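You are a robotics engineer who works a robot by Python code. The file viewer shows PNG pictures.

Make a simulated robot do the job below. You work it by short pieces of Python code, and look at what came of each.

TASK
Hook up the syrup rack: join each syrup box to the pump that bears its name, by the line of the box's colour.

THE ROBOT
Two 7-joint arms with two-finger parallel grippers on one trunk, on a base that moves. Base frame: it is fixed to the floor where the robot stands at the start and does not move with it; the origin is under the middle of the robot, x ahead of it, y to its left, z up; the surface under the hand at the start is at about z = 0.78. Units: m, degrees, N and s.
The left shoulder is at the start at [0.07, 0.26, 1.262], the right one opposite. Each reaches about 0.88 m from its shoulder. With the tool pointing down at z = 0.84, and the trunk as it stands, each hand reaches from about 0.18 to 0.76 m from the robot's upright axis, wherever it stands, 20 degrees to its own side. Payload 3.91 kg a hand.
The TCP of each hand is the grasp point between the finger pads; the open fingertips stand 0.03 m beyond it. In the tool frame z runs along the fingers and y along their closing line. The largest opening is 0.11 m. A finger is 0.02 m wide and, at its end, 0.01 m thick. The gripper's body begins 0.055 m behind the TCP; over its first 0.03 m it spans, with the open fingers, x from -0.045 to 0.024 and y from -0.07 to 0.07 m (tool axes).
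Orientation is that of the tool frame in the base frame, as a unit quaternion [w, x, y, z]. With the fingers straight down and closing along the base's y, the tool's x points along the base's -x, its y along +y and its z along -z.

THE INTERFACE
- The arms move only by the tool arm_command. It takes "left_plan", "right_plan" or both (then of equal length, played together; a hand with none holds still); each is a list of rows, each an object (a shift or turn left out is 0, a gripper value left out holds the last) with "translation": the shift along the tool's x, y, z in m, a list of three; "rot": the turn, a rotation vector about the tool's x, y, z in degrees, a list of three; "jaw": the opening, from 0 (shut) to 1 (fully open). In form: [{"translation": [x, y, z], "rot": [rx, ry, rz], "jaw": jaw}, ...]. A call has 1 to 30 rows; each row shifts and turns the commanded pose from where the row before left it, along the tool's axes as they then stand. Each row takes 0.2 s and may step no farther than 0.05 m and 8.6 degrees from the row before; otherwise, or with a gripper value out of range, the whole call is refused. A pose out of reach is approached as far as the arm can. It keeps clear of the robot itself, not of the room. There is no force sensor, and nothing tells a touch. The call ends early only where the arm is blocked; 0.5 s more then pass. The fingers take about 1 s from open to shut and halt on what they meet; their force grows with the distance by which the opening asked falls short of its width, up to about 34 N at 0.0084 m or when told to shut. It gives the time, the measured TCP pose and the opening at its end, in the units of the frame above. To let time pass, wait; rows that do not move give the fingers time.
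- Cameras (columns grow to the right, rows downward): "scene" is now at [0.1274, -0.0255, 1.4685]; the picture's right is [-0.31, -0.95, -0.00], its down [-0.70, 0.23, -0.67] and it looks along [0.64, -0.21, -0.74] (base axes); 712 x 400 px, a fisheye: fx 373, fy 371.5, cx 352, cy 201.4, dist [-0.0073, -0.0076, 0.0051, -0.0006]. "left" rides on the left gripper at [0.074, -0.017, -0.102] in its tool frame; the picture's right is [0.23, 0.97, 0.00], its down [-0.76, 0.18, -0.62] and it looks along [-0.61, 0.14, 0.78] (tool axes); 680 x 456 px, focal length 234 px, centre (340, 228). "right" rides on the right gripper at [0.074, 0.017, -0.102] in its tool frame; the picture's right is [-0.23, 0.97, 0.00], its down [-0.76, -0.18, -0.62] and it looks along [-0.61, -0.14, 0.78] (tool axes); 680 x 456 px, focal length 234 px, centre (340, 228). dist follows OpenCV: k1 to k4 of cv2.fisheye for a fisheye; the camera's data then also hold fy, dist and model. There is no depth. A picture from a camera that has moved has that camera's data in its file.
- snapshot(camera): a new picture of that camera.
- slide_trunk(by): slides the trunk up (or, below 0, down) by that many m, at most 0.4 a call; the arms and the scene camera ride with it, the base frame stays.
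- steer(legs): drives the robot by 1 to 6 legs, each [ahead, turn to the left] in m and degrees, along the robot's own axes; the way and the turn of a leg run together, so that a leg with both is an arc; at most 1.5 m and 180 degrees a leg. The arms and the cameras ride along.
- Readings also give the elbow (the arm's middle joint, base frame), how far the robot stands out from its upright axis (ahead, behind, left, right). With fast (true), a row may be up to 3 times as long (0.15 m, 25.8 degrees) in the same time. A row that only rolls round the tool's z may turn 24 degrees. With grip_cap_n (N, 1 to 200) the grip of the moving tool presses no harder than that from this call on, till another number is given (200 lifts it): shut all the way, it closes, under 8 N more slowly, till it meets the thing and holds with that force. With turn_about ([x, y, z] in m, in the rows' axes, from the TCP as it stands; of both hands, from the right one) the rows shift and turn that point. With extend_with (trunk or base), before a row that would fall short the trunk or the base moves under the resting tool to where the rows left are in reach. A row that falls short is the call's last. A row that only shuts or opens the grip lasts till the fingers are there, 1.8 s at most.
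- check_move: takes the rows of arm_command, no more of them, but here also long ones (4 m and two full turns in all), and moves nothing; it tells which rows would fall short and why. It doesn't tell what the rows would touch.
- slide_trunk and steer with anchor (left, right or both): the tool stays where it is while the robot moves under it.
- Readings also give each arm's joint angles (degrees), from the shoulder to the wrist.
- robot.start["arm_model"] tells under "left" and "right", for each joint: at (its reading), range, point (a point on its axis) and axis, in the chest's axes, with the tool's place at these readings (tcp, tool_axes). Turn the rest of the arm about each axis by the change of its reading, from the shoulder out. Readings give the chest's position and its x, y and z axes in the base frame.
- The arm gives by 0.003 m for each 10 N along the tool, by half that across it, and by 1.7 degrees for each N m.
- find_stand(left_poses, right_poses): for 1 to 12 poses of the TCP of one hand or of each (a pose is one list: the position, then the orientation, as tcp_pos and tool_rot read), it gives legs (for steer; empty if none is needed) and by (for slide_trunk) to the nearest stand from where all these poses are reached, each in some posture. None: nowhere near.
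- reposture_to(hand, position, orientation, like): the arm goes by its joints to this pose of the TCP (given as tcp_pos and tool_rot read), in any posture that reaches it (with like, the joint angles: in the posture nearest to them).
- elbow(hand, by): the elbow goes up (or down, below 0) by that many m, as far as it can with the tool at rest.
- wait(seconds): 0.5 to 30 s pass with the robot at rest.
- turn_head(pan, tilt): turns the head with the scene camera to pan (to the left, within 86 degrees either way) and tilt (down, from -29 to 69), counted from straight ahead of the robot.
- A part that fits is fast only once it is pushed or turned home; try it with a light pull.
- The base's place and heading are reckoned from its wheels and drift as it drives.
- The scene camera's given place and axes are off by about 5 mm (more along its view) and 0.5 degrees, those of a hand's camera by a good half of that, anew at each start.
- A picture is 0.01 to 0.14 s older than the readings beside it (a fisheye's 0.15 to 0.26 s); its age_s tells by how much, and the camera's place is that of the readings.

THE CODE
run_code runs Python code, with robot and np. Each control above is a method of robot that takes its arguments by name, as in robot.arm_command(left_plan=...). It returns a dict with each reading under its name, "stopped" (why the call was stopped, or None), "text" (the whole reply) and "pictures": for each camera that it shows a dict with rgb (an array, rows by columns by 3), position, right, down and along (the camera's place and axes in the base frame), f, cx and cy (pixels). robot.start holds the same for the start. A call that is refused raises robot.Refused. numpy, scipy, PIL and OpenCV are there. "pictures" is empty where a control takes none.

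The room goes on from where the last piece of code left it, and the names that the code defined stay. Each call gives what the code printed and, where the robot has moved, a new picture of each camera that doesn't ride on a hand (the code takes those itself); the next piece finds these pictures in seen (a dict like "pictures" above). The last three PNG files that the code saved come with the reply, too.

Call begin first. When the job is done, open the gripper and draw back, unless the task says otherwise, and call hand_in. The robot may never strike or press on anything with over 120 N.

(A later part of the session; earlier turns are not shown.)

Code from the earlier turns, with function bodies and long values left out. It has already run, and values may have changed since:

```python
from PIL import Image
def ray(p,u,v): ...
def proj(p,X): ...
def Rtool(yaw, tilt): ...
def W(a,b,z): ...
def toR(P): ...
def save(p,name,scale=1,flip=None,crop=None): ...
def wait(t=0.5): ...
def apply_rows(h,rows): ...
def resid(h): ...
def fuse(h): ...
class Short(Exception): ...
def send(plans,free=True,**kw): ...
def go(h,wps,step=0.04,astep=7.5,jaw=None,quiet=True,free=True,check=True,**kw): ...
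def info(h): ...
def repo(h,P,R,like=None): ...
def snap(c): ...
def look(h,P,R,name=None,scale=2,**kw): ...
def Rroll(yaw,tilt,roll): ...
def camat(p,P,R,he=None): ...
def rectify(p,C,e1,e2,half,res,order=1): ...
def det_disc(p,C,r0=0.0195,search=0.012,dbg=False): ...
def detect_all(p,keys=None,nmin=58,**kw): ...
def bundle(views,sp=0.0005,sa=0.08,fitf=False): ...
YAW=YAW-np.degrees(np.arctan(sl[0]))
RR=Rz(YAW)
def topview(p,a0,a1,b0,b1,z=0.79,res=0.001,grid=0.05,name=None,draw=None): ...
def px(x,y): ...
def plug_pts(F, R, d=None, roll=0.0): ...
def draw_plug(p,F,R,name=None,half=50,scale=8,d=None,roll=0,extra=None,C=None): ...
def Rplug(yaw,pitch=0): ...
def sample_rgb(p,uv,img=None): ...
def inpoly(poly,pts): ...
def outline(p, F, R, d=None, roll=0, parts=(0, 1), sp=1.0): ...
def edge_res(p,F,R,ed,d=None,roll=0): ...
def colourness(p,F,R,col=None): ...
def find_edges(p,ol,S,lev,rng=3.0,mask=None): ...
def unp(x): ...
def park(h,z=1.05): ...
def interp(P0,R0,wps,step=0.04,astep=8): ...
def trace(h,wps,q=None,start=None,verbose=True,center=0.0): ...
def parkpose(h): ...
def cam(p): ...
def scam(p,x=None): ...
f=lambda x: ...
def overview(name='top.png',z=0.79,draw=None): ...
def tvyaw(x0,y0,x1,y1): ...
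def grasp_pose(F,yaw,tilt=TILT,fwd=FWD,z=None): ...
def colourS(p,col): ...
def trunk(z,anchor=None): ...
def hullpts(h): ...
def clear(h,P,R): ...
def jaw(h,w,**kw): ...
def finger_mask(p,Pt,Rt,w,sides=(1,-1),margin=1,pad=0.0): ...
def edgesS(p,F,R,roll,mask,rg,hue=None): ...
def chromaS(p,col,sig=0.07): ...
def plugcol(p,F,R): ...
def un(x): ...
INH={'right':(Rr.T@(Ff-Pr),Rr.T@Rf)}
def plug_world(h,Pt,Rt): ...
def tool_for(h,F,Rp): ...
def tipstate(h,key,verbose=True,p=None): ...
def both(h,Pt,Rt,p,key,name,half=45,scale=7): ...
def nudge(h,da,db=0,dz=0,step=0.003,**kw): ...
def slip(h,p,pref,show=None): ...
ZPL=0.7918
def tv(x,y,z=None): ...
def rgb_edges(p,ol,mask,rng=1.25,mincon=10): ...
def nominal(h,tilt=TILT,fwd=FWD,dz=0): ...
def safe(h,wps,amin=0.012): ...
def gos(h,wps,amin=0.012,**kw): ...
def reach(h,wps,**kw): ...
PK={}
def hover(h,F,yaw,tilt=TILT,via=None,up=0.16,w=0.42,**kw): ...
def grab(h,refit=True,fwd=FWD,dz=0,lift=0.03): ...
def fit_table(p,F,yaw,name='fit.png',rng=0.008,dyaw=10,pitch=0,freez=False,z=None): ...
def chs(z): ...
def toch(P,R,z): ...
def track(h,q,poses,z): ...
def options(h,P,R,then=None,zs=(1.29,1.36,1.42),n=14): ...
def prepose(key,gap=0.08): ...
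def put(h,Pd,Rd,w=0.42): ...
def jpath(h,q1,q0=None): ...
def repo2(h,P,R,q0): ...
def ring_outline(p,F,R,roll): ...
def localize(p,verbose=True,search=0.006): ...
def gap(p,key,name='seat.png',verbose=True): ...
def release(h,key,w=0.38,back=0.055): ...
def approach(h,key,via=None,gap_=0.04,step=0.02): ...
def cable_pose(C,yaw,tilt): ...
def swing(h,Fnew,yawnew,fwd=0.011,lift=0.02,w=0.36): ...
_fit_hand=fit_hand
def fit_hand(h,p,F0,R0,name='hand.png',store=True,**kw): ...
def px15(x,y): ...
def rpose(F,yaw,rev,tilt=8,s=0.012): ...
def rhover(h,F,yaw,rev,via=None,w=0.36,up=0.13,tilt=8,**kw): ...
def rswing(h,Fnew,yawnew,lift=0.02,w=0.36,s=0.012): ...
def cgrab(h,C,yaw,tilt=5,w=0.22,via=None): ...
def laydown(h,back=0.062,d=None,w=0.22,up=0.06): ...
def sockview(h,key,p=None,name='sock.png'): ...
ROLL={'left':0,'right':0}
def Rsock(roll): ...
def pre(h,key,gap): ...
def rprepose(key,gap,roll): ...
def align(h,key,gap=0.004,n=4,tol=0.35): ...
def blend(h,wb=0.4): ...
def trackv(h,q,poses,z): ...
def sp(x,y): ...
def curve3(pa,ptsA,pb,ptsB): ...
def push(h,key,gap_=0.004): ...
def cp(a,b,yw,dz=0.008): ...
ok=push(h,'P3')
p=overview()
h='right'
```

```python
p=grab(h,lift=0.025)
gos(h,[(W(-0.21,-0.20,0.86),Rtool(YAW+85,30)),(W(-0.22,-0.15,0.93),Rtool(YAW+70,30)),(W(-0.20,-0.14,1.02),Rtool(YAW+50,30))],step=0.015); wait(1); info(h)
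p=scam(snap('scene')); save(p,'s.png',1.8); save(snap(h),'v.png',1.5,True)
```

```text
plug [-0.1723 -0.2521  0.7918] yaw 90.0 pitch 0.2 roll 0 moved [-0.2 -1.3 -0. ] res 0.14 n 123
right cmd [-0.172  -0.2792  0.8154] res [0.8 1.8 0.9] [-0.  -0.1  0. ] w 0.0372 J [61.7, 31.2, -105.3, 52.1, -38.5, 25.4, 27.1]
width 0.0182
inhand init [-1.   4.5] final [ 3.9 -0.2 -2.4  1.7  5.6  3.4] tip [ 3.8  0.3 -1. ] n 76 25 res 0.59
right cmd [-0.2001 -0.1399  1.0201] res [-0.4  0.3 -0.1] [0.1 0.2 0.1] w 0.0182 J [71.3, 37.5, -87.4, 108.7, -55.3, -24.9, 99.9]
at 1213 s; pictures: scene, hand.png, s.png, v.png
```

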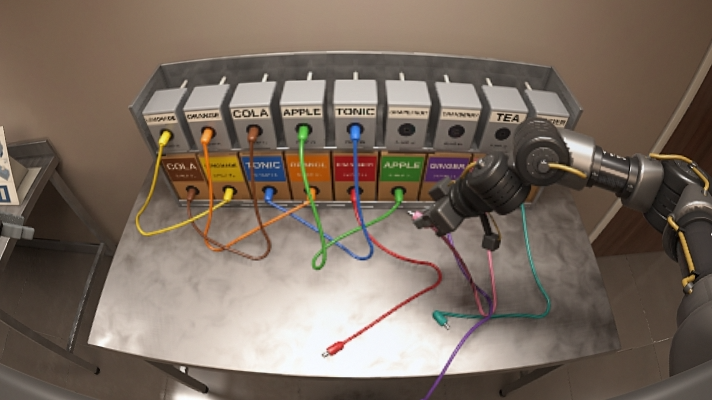

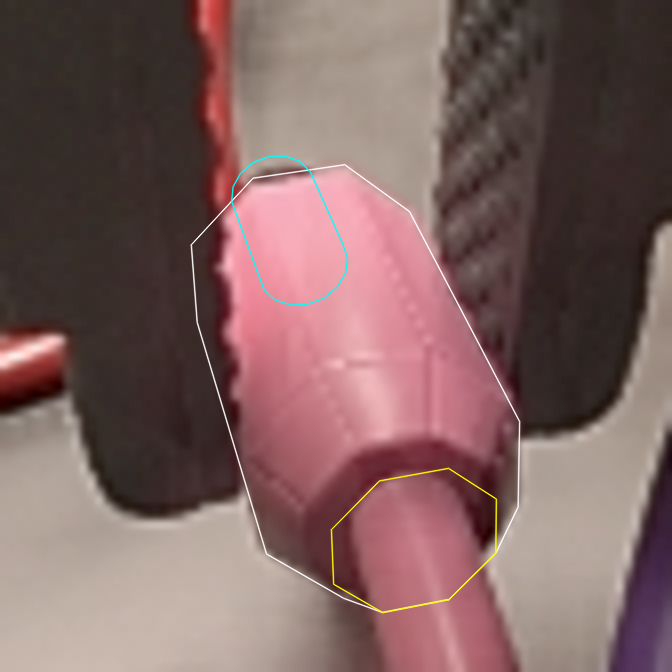

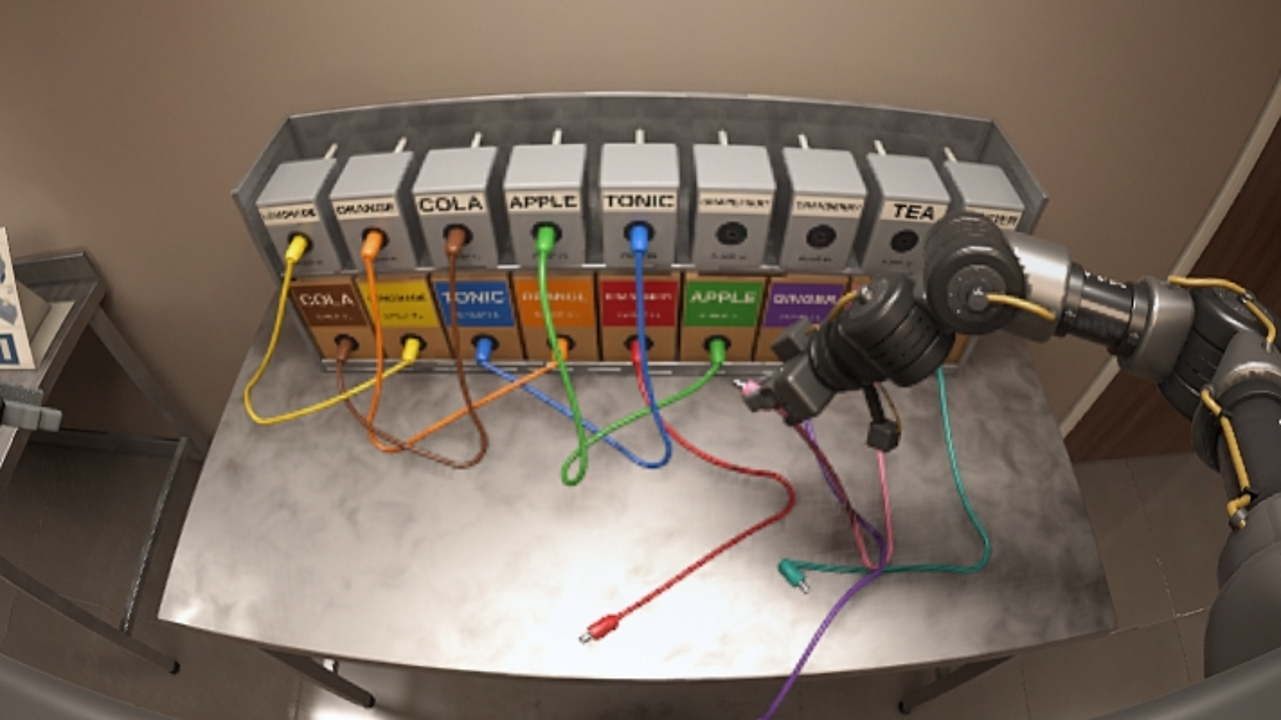

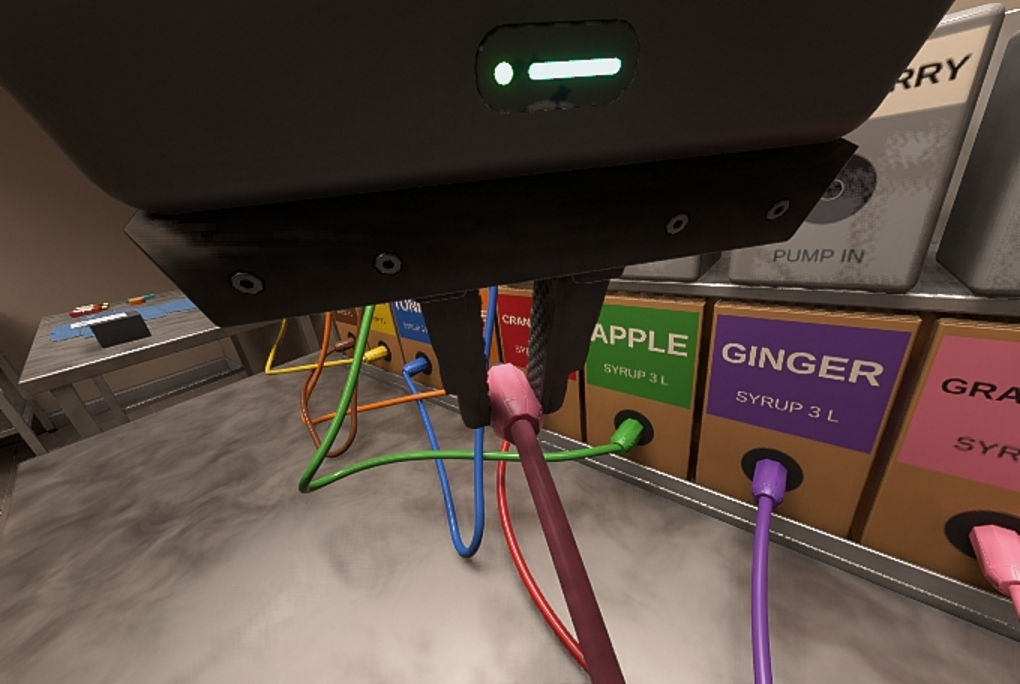

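```python
r=robot.turn_head(pan=-15,tilt=66); 
p=snap('scene'); save(p,'s.png',1.8); save(p,'s0.png',4,crop=(300,120,520,330))
```

```text
at 1214 s; pictures: scene, s.png, s0.png
```

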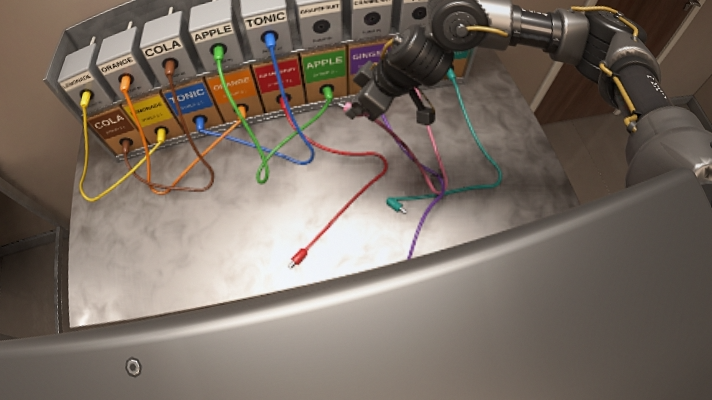

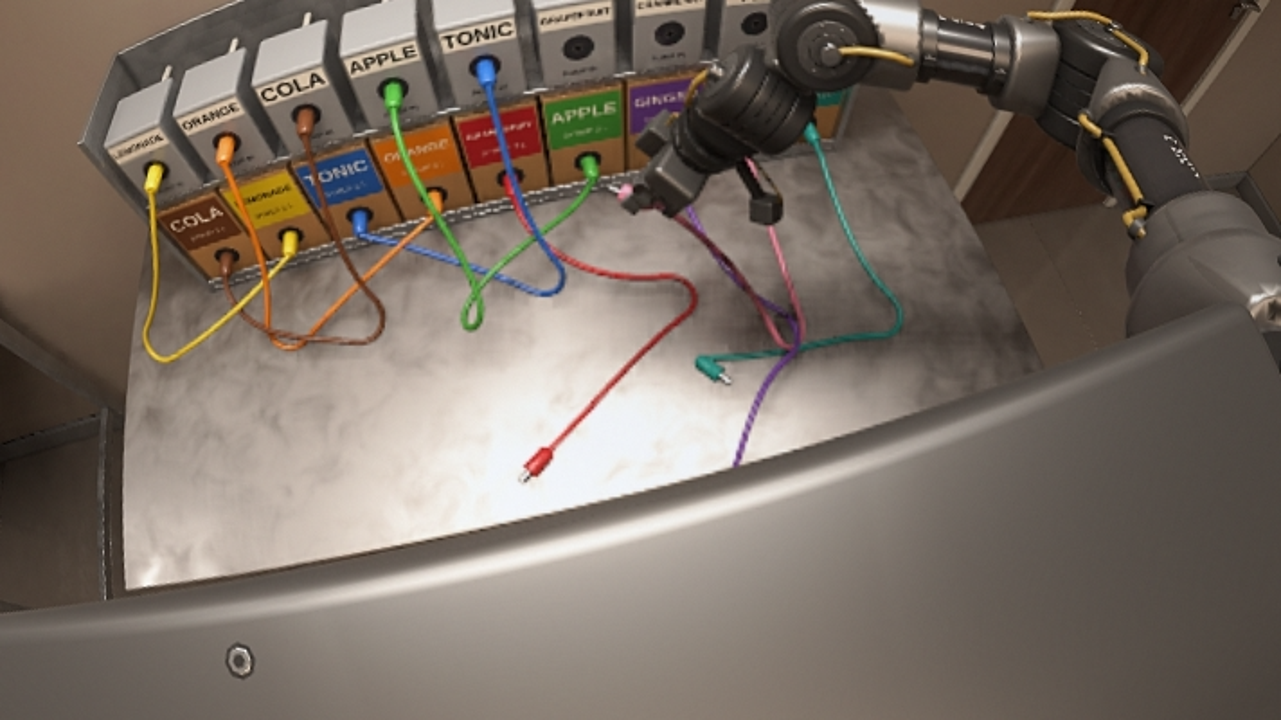

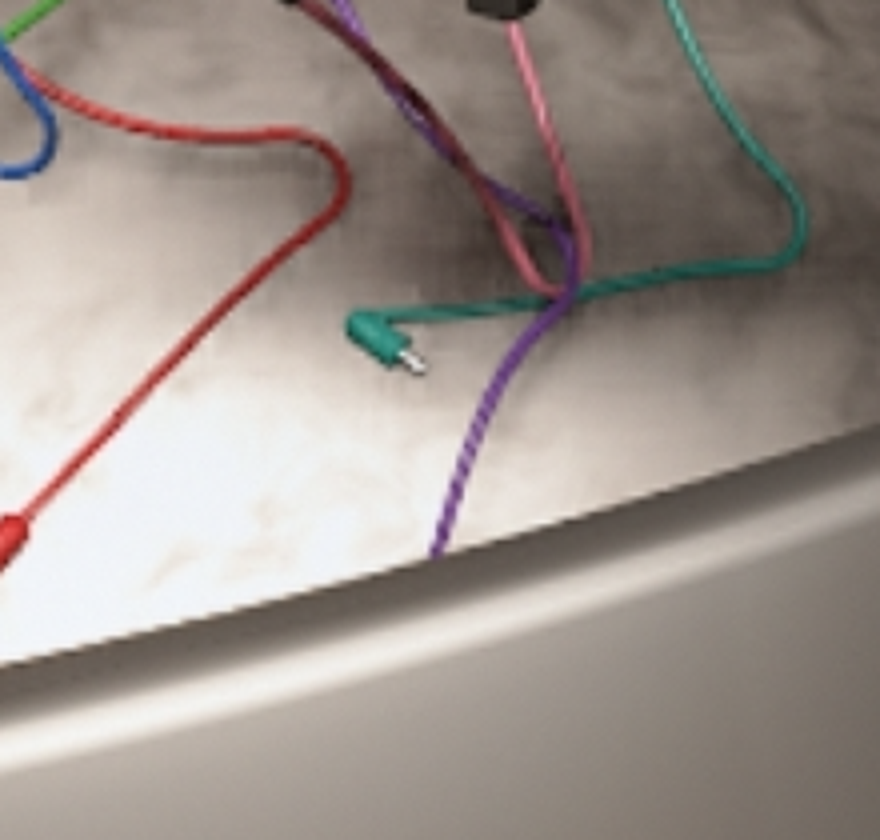

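```python
r=robot.turn_head(pan=0,tilt=52)
p=snap(h); im1=fit_hand(h,p,*PK[h]['nom'],name=None,store=False)
im0=fit_hand(h,PK[h]['p'],*PK[h]['nom'],name=None,store=False,pri=(0.5,0.5,1.0,0.6,2,10))
Image.fromarray(np.hstack([im0,im1])).save('hand.png')
```

```text
inhand init [0.5 6. ] final [ 3.2  0.  -2.2  2.1  4.6  0.8] tip [ 3.2  0.6 -1. ] n 74 24 res 0.48
inhand init [-1.   4.5] final [ 4.  -0.4 -2.6  0.9  5.4  2. ] tip [ 3.9 -0.2 -1.2] n 74 23 res 0.66
at 1216 s; pictures: scene, hand.png
```

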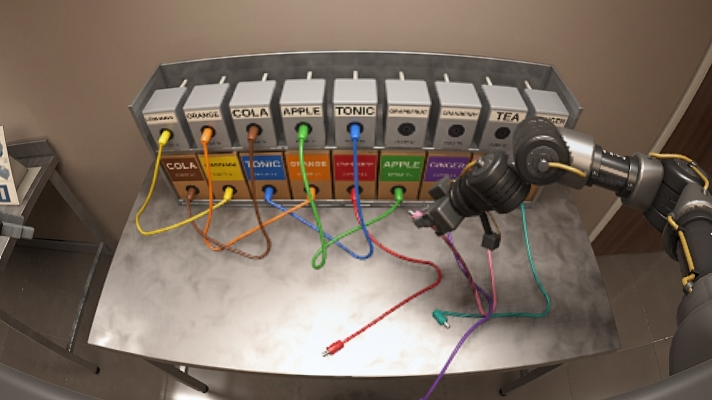

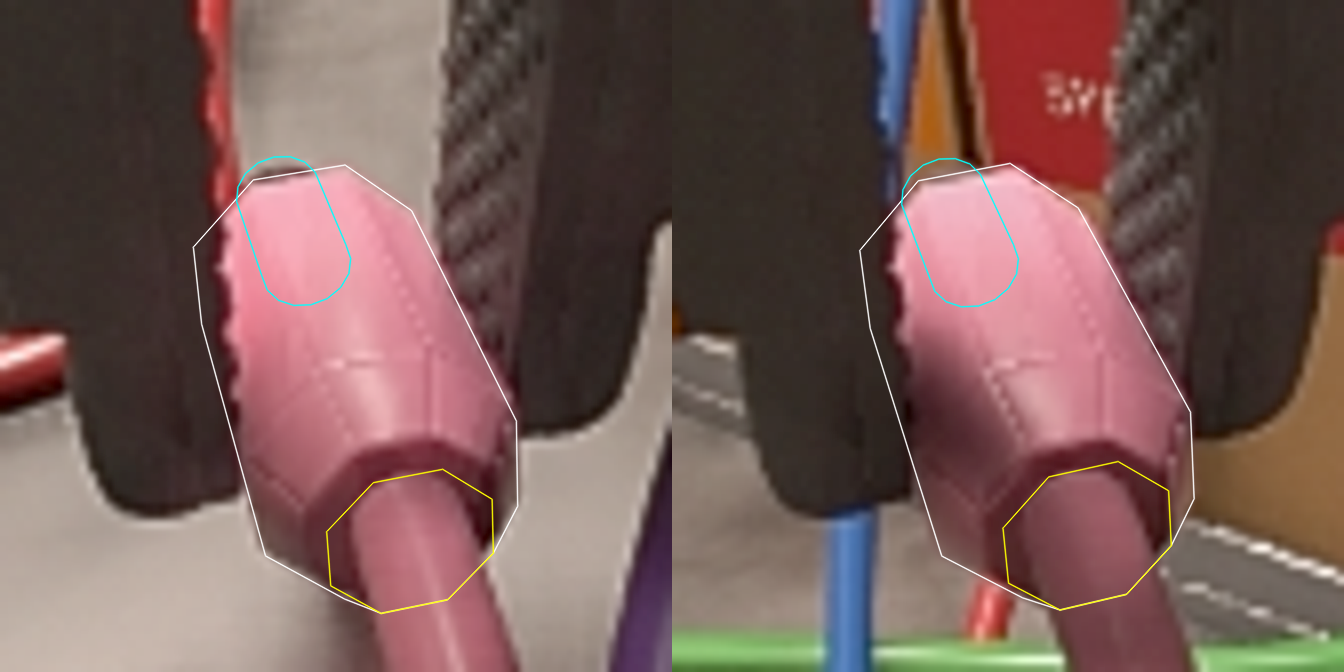

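```python
ims=[]
for pp in (PK[h]['p'],p):
    ims.append(np.hstack([fit_hand(h,pp,*PK[h]['nom'],name=None,store=False,x0=x0) for x0 in ([0,0,-0.5,0,0,0],[-1.5,0,0,0,1,0])]))
Image.fromarray(np.vstack(ims)).resize((1000,1000)).save('hand.png')
```

```text
inhand init [-0.5  0. ] final [-0.8 -0.1 -1.2 -0.2 -1.6  1.2] tip [-0.8 -0.1 -1.6] n 76 35 res 0.48
inhand init [0. 1.] final [-0.8 -0.1 -1.2 -0.2 -1.6  1. ] tip [-0.8 -0.2 -1.6] n 76 35 res 0.48
inhand init [-0.5  0. ] final [-0.2 -0.  -1.4  0.6 -0.7 -1.2] tip [-0.2  0.1 -1.6] n 76 39 res 0.46
inhand init [0. 1.] final [-0.2 -0.1 -1.4  0.5 -0.7 -1.1] tip [-0.2  0.1 -1.6] n 77 39 res 0.46
at 1216 s; pictures: hand.png
```

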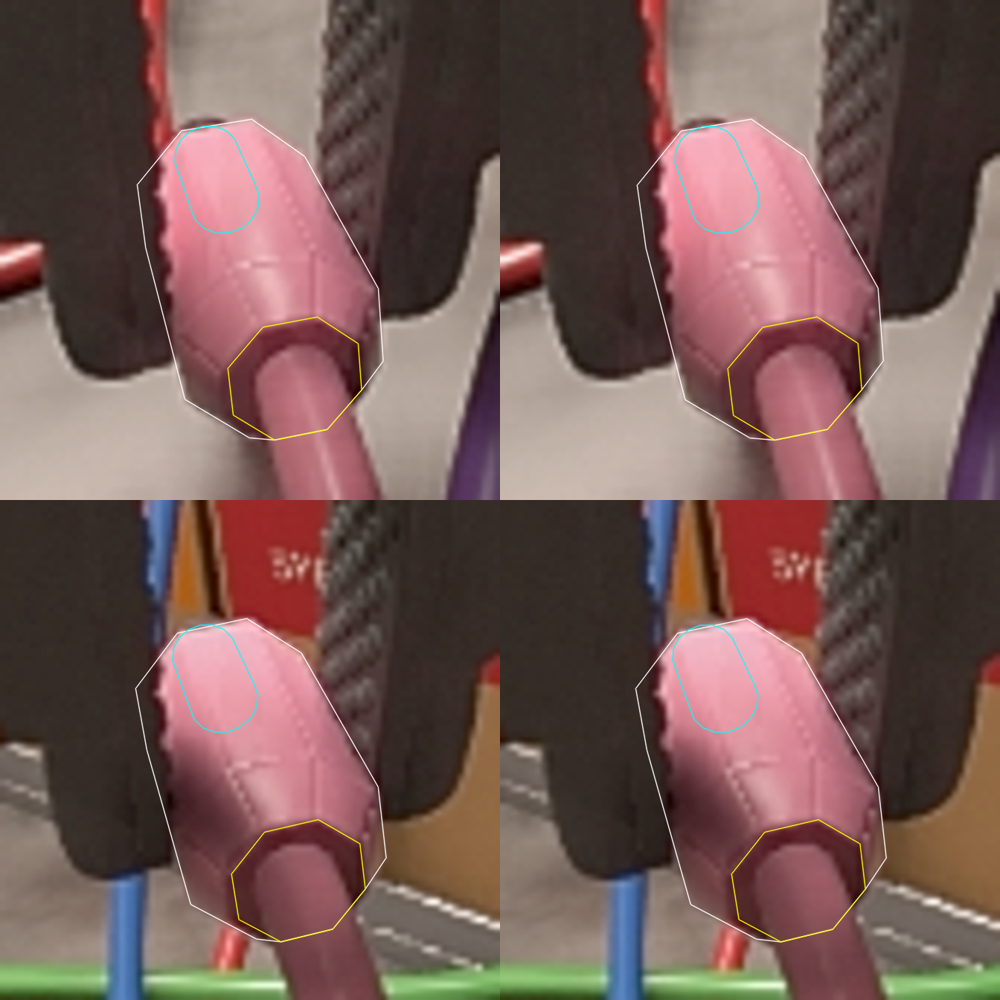

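```python
X0={'left':None,'right':[0,0,-0.8,0,-0.5,0]}
def fit_hand(h,p,F0,R0,name='hand.png',store=True,**kw):
    im=_fit_hand(h,p,F0+0.0004*R0[:,0],R0,name=name,store=store,**{'pri':(0.5,0.5,2.5,1.2,10,10),'x0':X0[h],**kw})
    if store: F,R=INH[h]; INH[h]=(F,R@Rplug(0,1.5))
    return im
fit_hand(h,PK[h]['p'],*PK[h]['nom'],name=None); ROLL[h]=10; Q=Rsock(10)@RR.T
approach(h,'P6',via=[(W(-0.15,-0.125,1.075),Q@Rtool(YAW+20,30))],step=0.015)
localize(PK[h]['p2']); p=scam(snap('scene')); save(p,'s.png',1.8)
```

```text
inhand init [-0.8 -0.5] final [-0.8 -0.1 -1.2 -0.2 -1.6  1.3] tip [-0.8 -0.1 -1.6] n 76 35 res 0.48
right cmd [-0.0829 -0.1143  1.0789] res [-0.6  1.6 -1.6] [-0.3 -0.1  0. ] w 0.0182 J [79.4, 22.0, -83.2, 88.1, -69.0, -32.8, 150.1]
{'c': 0.58, 'du': -0.75, 'dv': -1.375, 'mm': 1.4}
inhand init [-0.8 -0.5] final [ 0.2  0.3 -1.3  1.1  0.4 -0.1] tip [ 0.2  0.6 -1.2] n 75 39 res 0.55
P6 tip mm [-40.1   1.4  -1.1] yaw 0.0 pitch 0.1 true-cmd [ 0.1  0.7 -0.7] read-cmd [-0.6  1.6 -1.6] ['B4', 'B5', 'B7', 'B8', 'B9', 'P4', 'P5', 'P7', 'P8', 'P9'] w 0.0182
inhand init [-0.8 -0.5] final [-0.8 -0.1 -1.2 -0.2 -1.6  1.3] tip [-0.8 -0.1 -1.6] n 76 35 res 0.48
every row is in reach
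loc {'B4': (54, 19.94), 'B5': (55, 19.9), 'B7': (56, 19.89), 'B8': (56, 19.98), 'B9': (57, 19.98), 'P4': (52, 18.65), 'P5': (49, 18.55), 'P7': (51, 18.5), 'P8': (49, 18.54), 'P9': (72, 18.52)} true-cmd [ 0.1  0.7 -0.7] [-0.2  -0.06 -0.  ] res 0.19
at 1220 s; pictures: scene, v.png, hand.png, s.png
```

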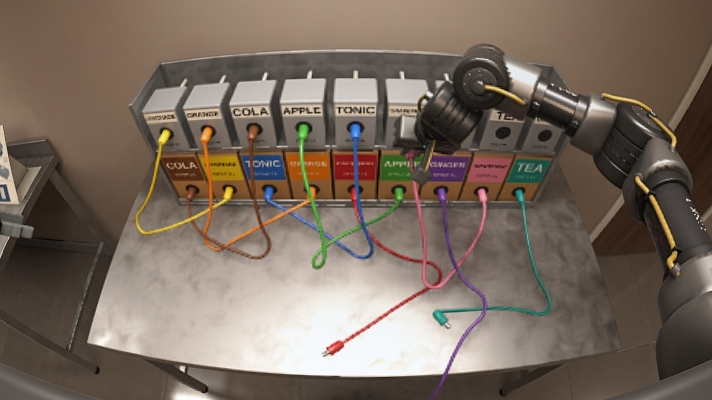

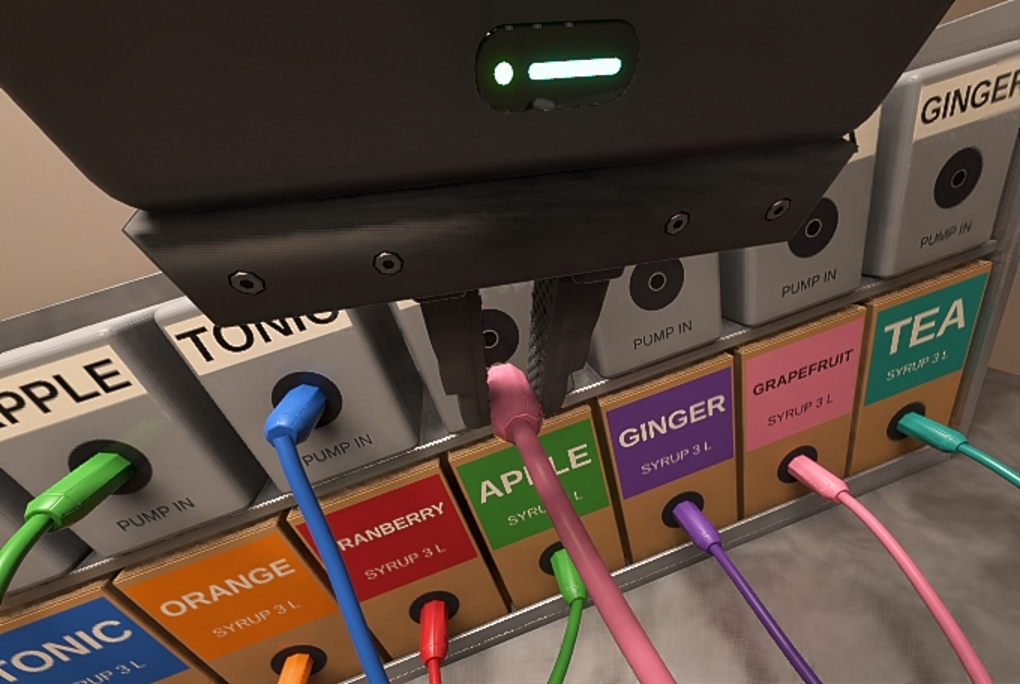

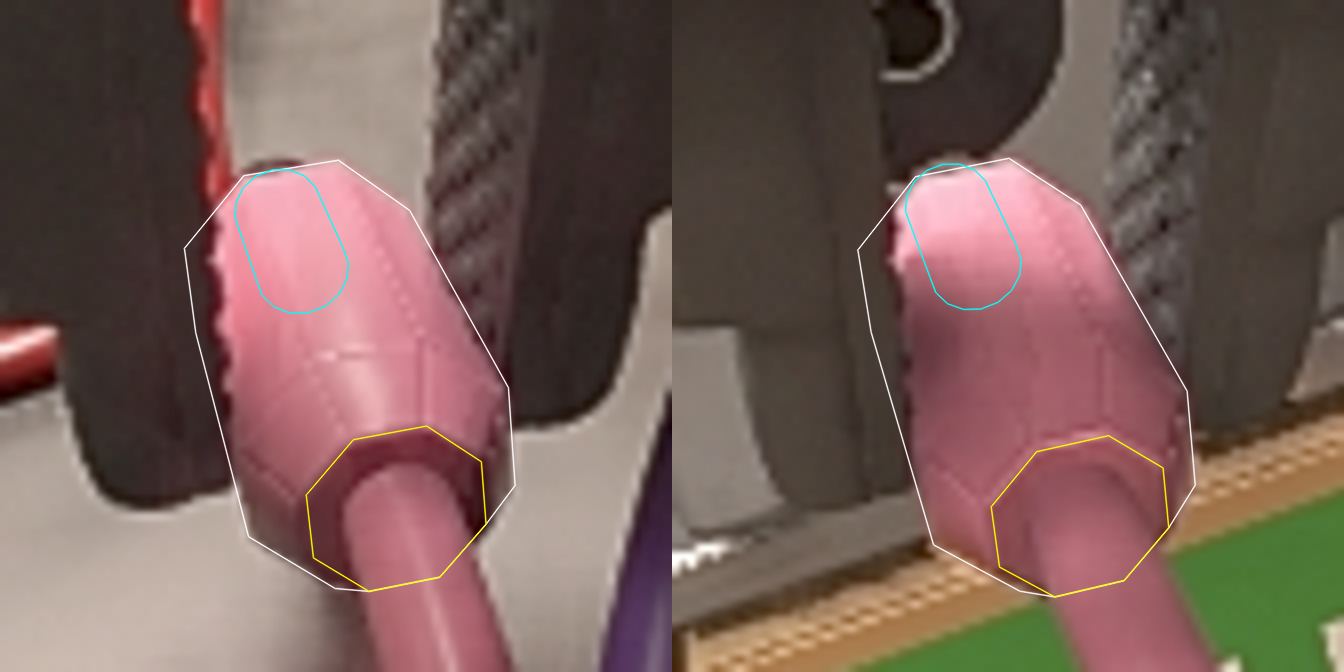

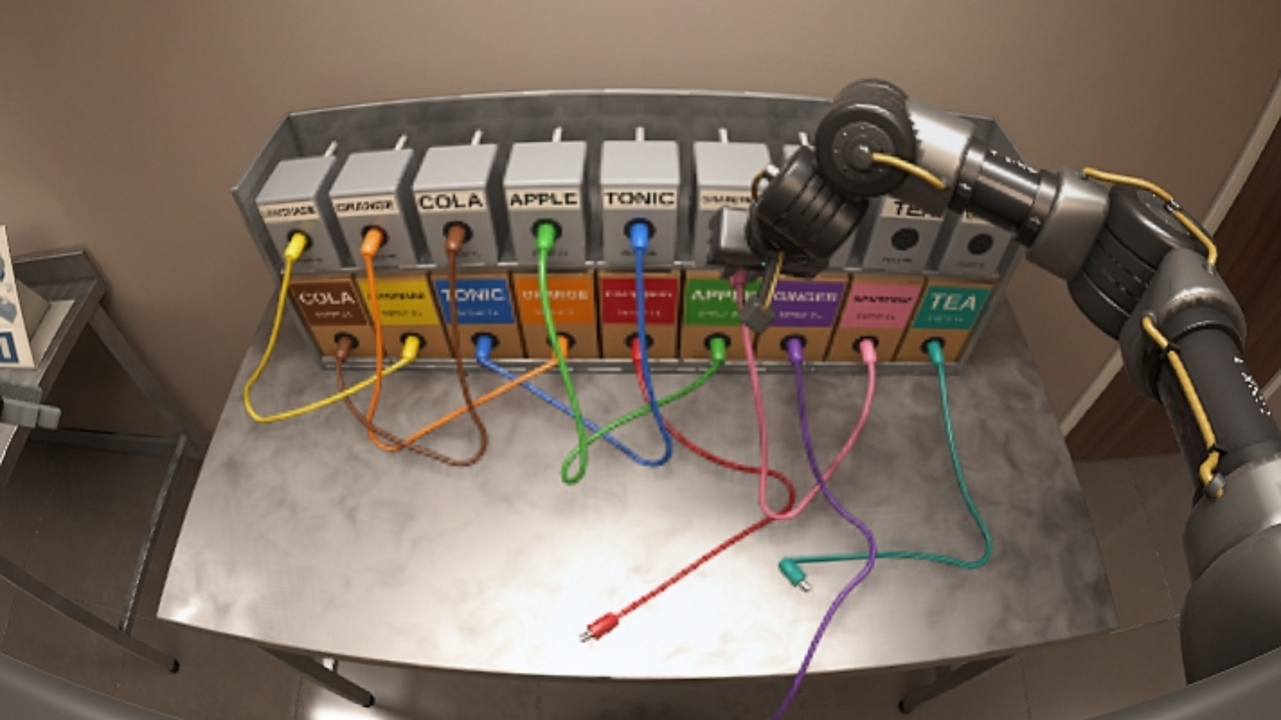

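```python
blend(h,0.35); ok=push(h,'P6'); print(ok)
if ok:
    p=release(h,'P6',w=0.42); save(p,'v.png',1.5,True)
```

```text
inhand init [-0.8 -0.5] final [-0.8 -0.1 -1.2 -0.2 -1.6  1.3] tip [-0.8 -0.1 -1.6] n 76 35 res 0.48
inhand init [-0.8 -0.5] final [ 0.2  0.3 -1.3  1.1  0.4 -0.1] tip [ 0.2  0.6 -1.2] n 75 39 res 0.55
P6 tip mm [-3.2  0.3  1.3] yaw 0.3 pitch 0.2 true-cmd [ 0.8 -0.2  0.9] read-cmd [0.8 0.3 0.8] ['B5', 'B7', 'B8', 'B9', 'P5', 'P7', 'P8'] w 0.0182
P6 tip mm [-4.   0.5 -0.1] yaw 0.3 pitch 0.2 true-cmd [0.5 0.3 0.5] read-cmd [ 0.4 -0.   1. ] ['B5', 'B7', 'B8', 'B9', 'P5', 'P7', 'P8'] w 0.0182
   cmd 4.5 tip [ 3.1 -0.   0.7] lag 1.4 read -0.3 slip -0.1 0.93 ['B7', 'B8', 'B9', 'P5', 'P7', 'P8']
   cmd 12.0 tip [ 8.9 -0.   0.7] lag 3.1 read 2.8 slip 0.1 0.76 ['B7', 'B8', 'B9', 'P5', 'P7', 'P8']
   cmd 20.0 tip [14.6  0.   0.6] lag 5.4 read 5.3 slip 0.1 0.75 ['B7', 'B8', 'B9', 'P5', 'P7', 'P8']
   cmd 21.7 tip [14.8  0.   0.6] lag 6.9 read 6.7 slip 0.1 0.74 ['B7', 'B8', 'B9', 'P5', 'P7', 'P8']
   cmd 12.6 tip [14.8 -0.   0.7] lag -2.2 read -1.5 slip 0.0 0.76 ['B7', 'B8', 'B9', 'P5', 'P7', 'P8']
HOME at 14.8; after light pull 14.8
True
P6 gap -0.7 mm [ 0.  -0.  -0.3 -0.   7.2] n 111 ['B7', 'B8', 'B9', 'P4', 'P5', 'P6', 'P7', 'P8', 'P9']
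at 1235 s; pictures: scene, seat.png, v.png
```

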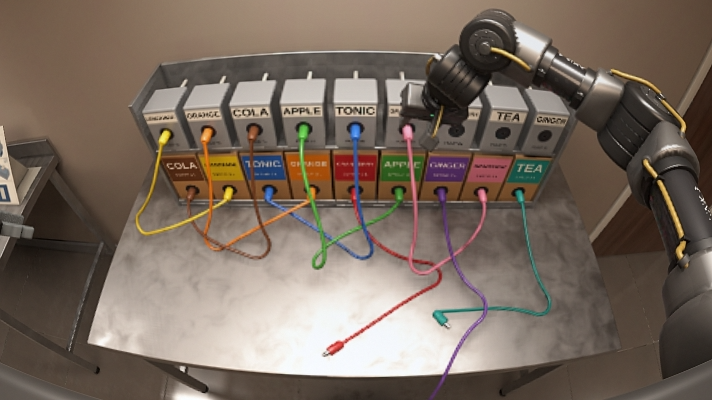

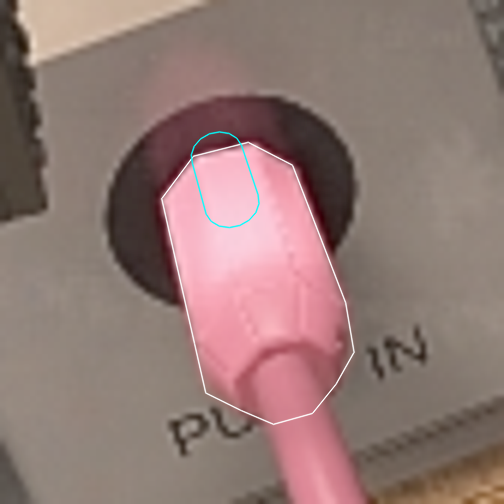

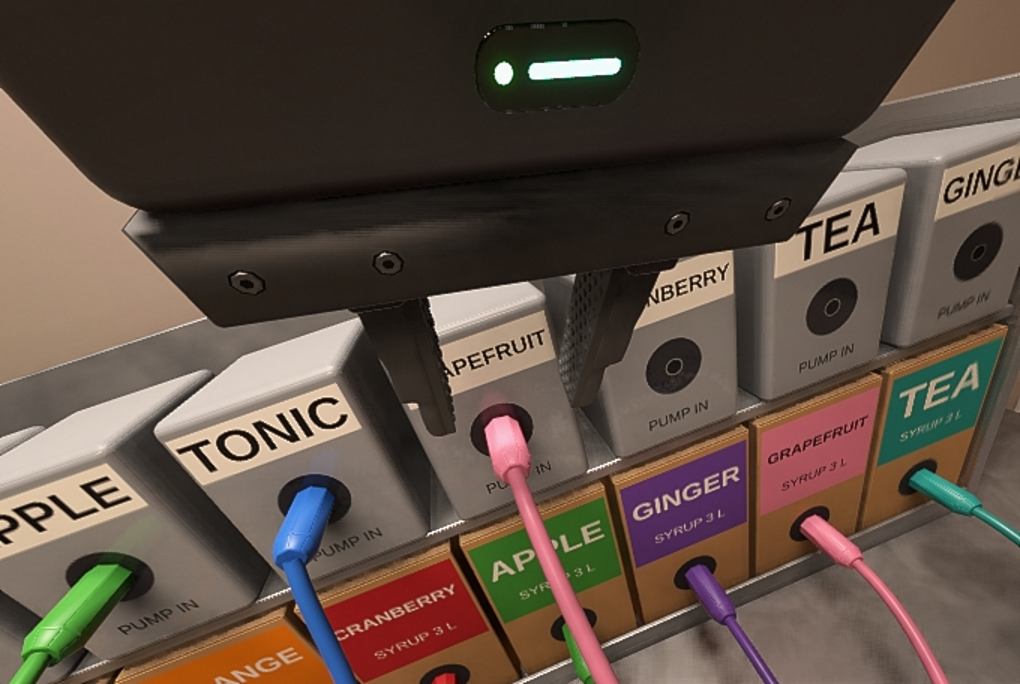

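```python
ROLL[h]=0; X0[h]=None
gos(h,[(W(-0.17,-0.16,1.17),Rtool(YAW+20,30)),(W(-0.30,-0.33,1.13),Rtool(YAW+60,25)),(W(-0.43,-0.33,0.97),Rtool(YAW+110,15))],jaw=1.0); wait(); info(h)
pr=snap(h); save(pr,'v.png',1.5,True); ps=overview(); topview(cam(pr),-0.62,-0.18,-0.60,-0.05,res=0.0006,grid=0.05,name='tl.png',z=0.787);
```

```text
right cmd [-0.4302 -0.3303  0.9703] res [-0.7 -0.3  1.4] [0.1 0.1 0.1] w 0.1097 J [73.7, 66.6, -106.8, 131.4, -58.9, -13.9, 38.1]
at 1239 s; pictures: scene, v.png, top.png, tl.png
```

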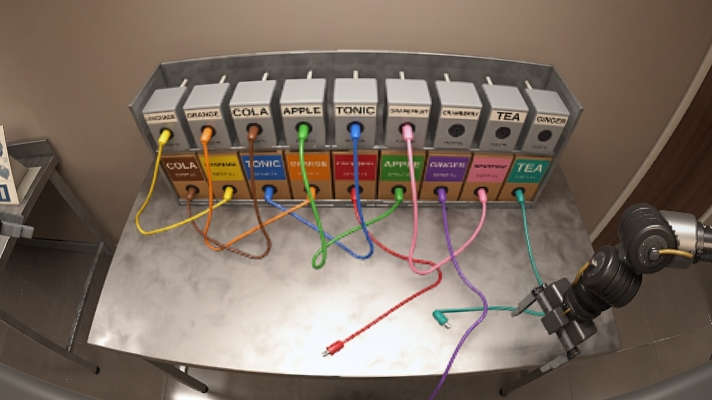

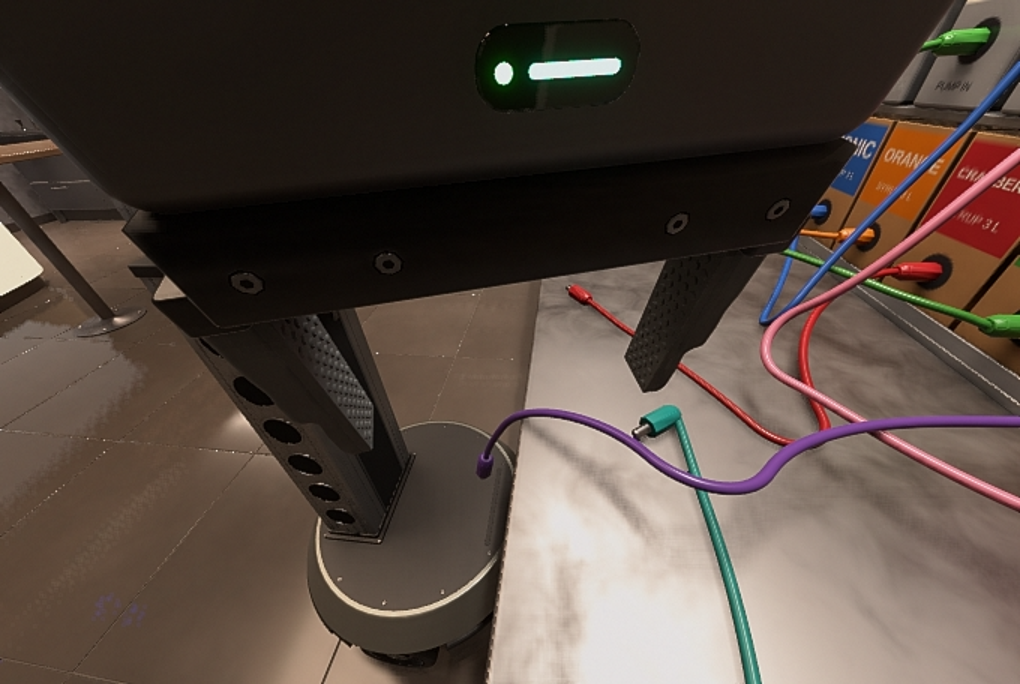

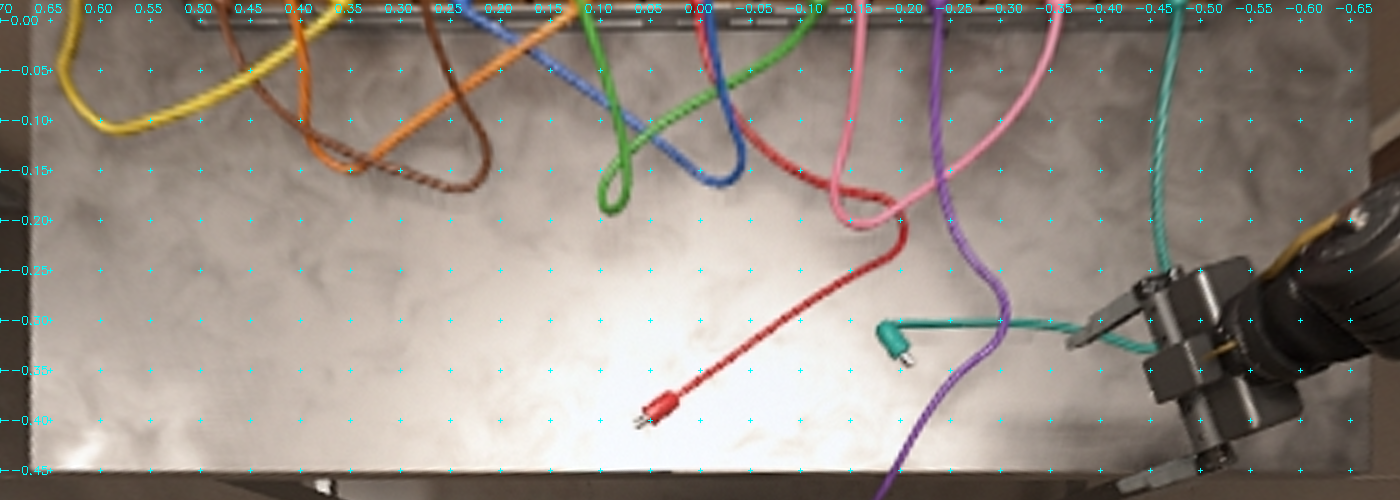

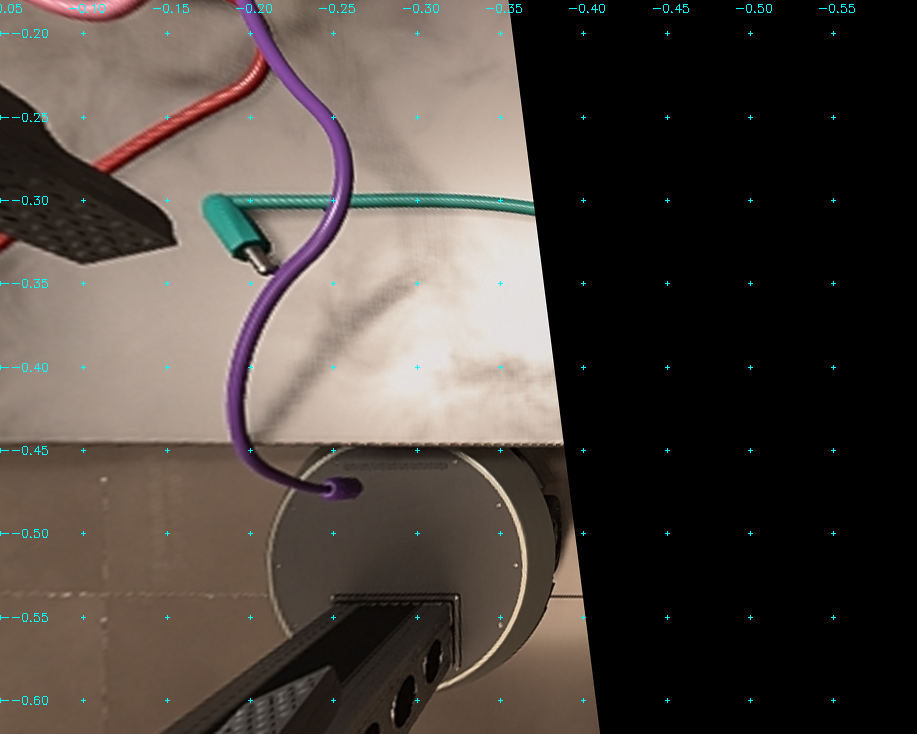

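```python
c=cam(pr)
def tvp(x,y): return proj(ps,tv(x,y)[None])[0]
pts=[tvp(*u) for u in [(943,200),(975,260),(1006,310),(985,355),(950,380),(920,420),(897,465)]]
curve3(ps,pts,c,[px15(*u) for u in [(1000,422),(900,422),(830,433),(785,455),(760,482),(730,488),(690,480),(650,458),(610,432),(560,414),(525,413),(500,432),(487,455)]])
o,d=ray(c,*px15(484,467)); print([np.round(toR(o+d*t),3) for t in (0.4,0.45,0.5)])
```

```text
[-0.203 -0.23   0.833] 0.8
[-0.26  -0.26   0.835] 0.3
[-0.308 -0.288  0.838] 0.3
[-0.35  -0.269  0.836] 0.4
[-0.37  -0.24   0.823] 0.0
[-0.405 -0.215  0.81 ] 0.4
[-0.445 -0.198  0.789] 0.3
[array([-0.488, -0.214,  0.72 ]), array([-0.497, -0.187,  0.678]), array([-0.506, -0.161,  0.637])]
at 1239 s; pictures: none, as the robot has not moved
```

```python
Cp=W(-0.405,-0.215,0.826); Rp_=Rtool(YAW+150,0)
gos(h,[(Cp+[0,0,0.10],Rp_),(Cp+[0,0,0.04],Rp_)],jaw=0.4); wait(); info(h)
p=snap(h); save(p,'v.png',1.5,True)
print(reach(h,[(Cp,Rp_),(W(-0.40,-0.215,0.94),Rp_),(W(-0.37,-0.20,1.03),Rtool(YAW+140,0)),(W(-0.33,-0.2,1.07),Rtool(YAW+120,0))]))
```

```text
right cmd [-0.4055 -0.2151  0.8657] res [-1.4 -0.7 -0.7] [-0.   0.1 -0.2] w 0.044 J [66.0, 30.4, -115.7, 116.7, -63.9, -35.0, 24.0]
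every row is in reach
at 1241 s; pictures: scene, v.png
```

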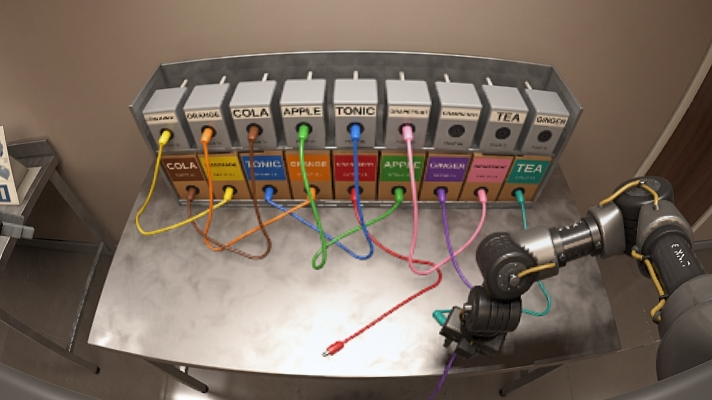

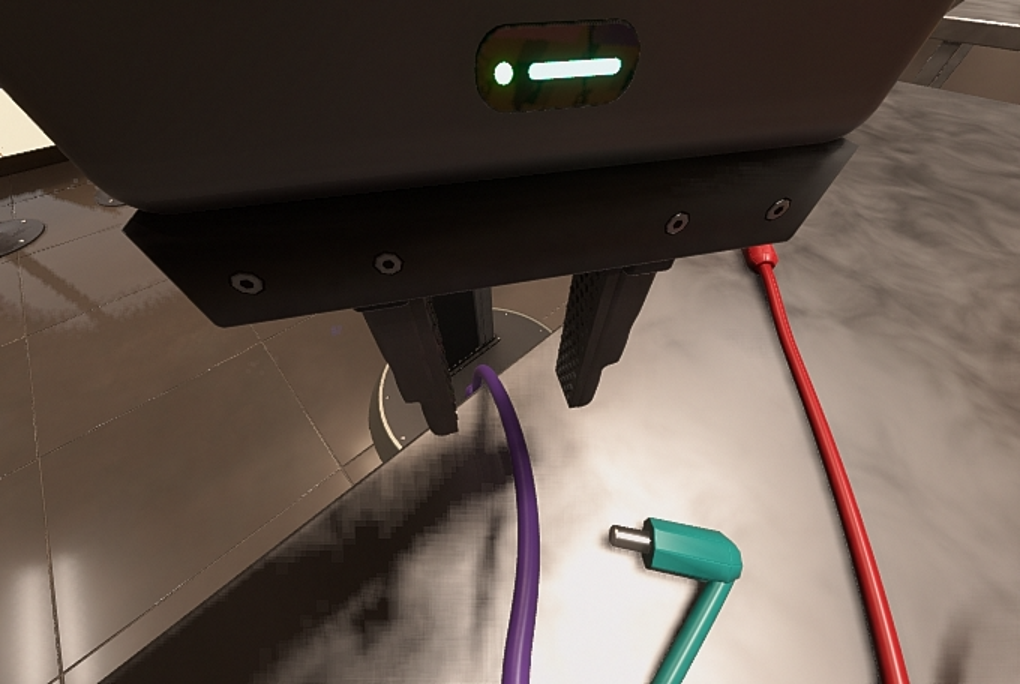

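```python
gos(h,[(W(-0.405,-0.215,0.830),Rp_)],step=0.008); wait(); w=jaw(h,0); print(w)
if 0.004<w<0.009:
    gos(h,[(W(-0.405,-0.215,0.90),Rp_),(W(-0.395,-0.212,0.97),Rp_)],step=0.012); wait(1); info(h)
    save(snap(h),'v.png',1.5,True); p=scam(snap('scene')); save(p,'s.png',1.8)
```

```text
0.0064
right cmd [-0.395  -0.2119  0.9702] res [0.4 0.7 0.8] [-0.2  0.   0.2] w 0.0064 J [81.8, 28.8, -116.2, 131.1, -71.3, -24.9, 40.4]
at 1248 s; pictures: scene, v.png, s.png
```

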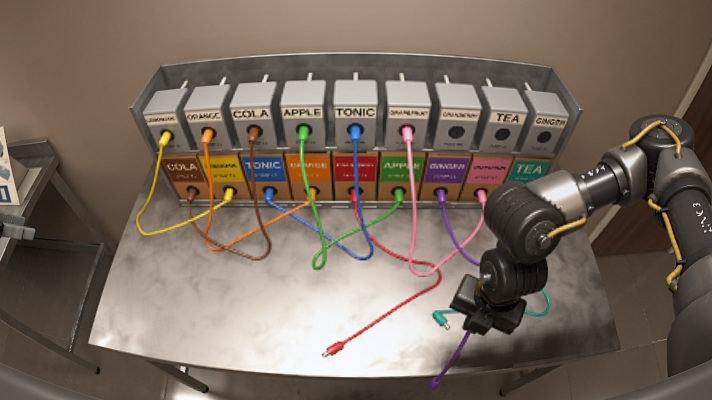

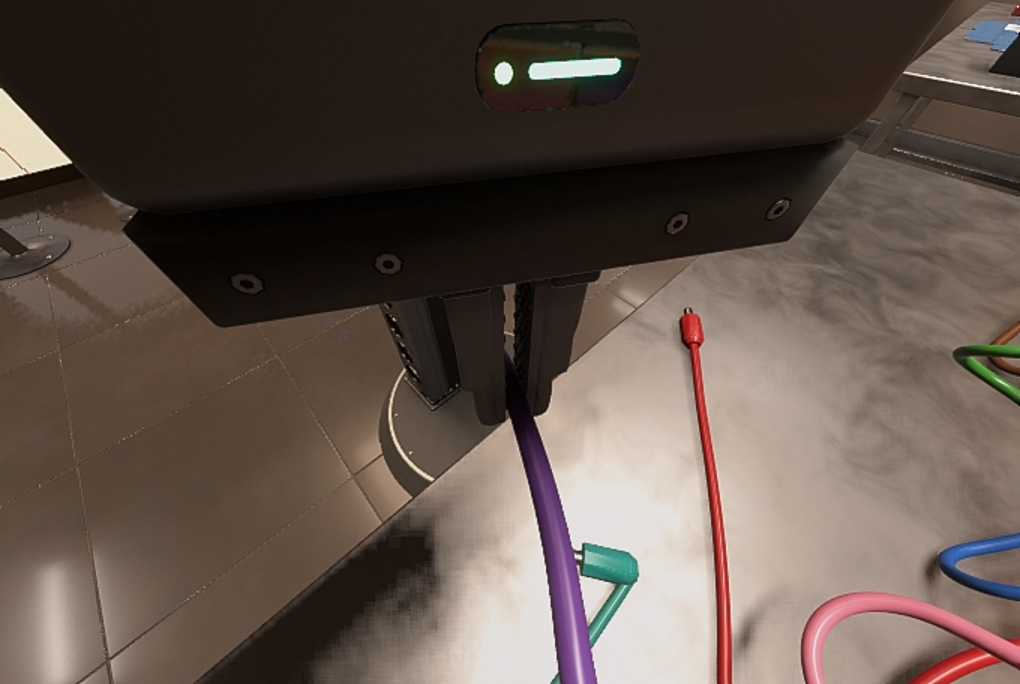

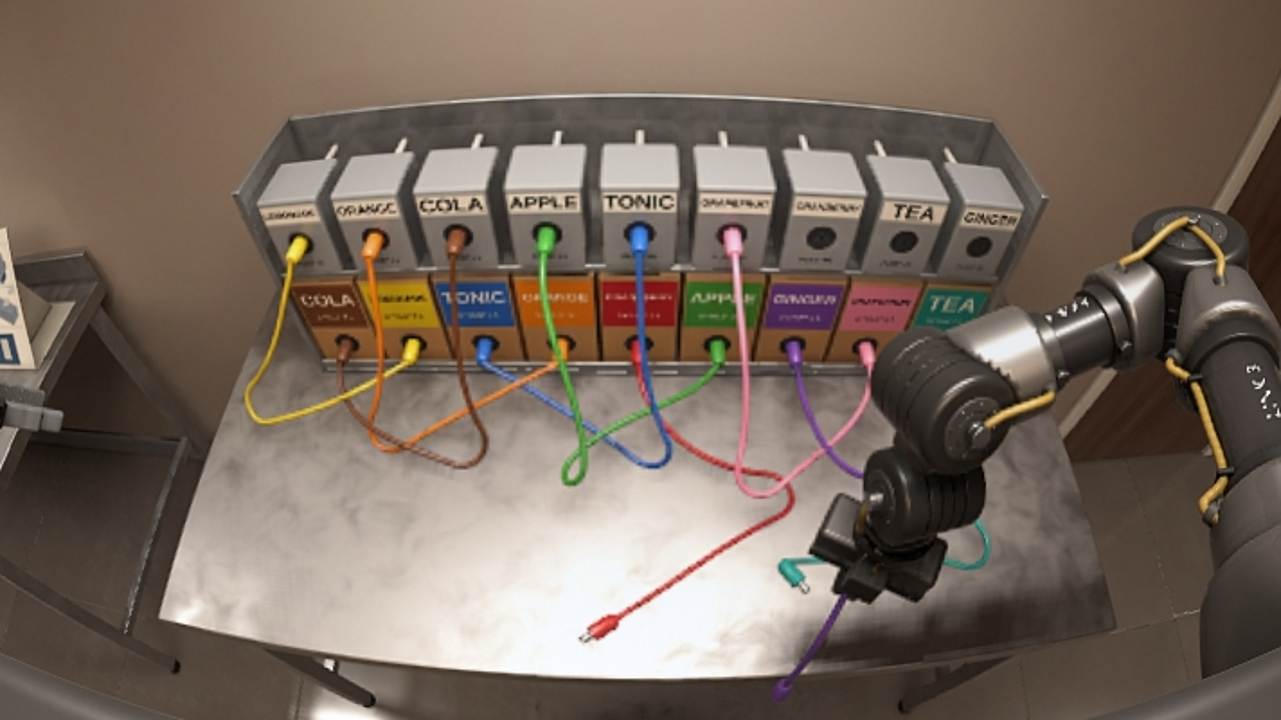

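```python
gos(h,[(W(-0.385,-0.21,1.03),Rtool(YAW+145,3)),(W(-0.355,-0.19,1.05),Rtool(YAW+120,5)),(W(-0.35,-0.18,1.05),Rtool(YAW+105,5))],step=0.012,astep=5); wait(1.5); info(h)
save(snap(h),'v.png',1.5,True); p=scam(snap('scene')); save(p,'s.png',1.8)
```

```text
right cmd [-0.35 -0.18  1.05] res [0.5 1.5 1.1] [ 0.  -0.  -0.1] w 0.0064 J [94.6, 29.3, -111.5, 130.4, -67.5, -8.7, 83.9]
at 1254 s; pictures: scene, v.png, s.png
```

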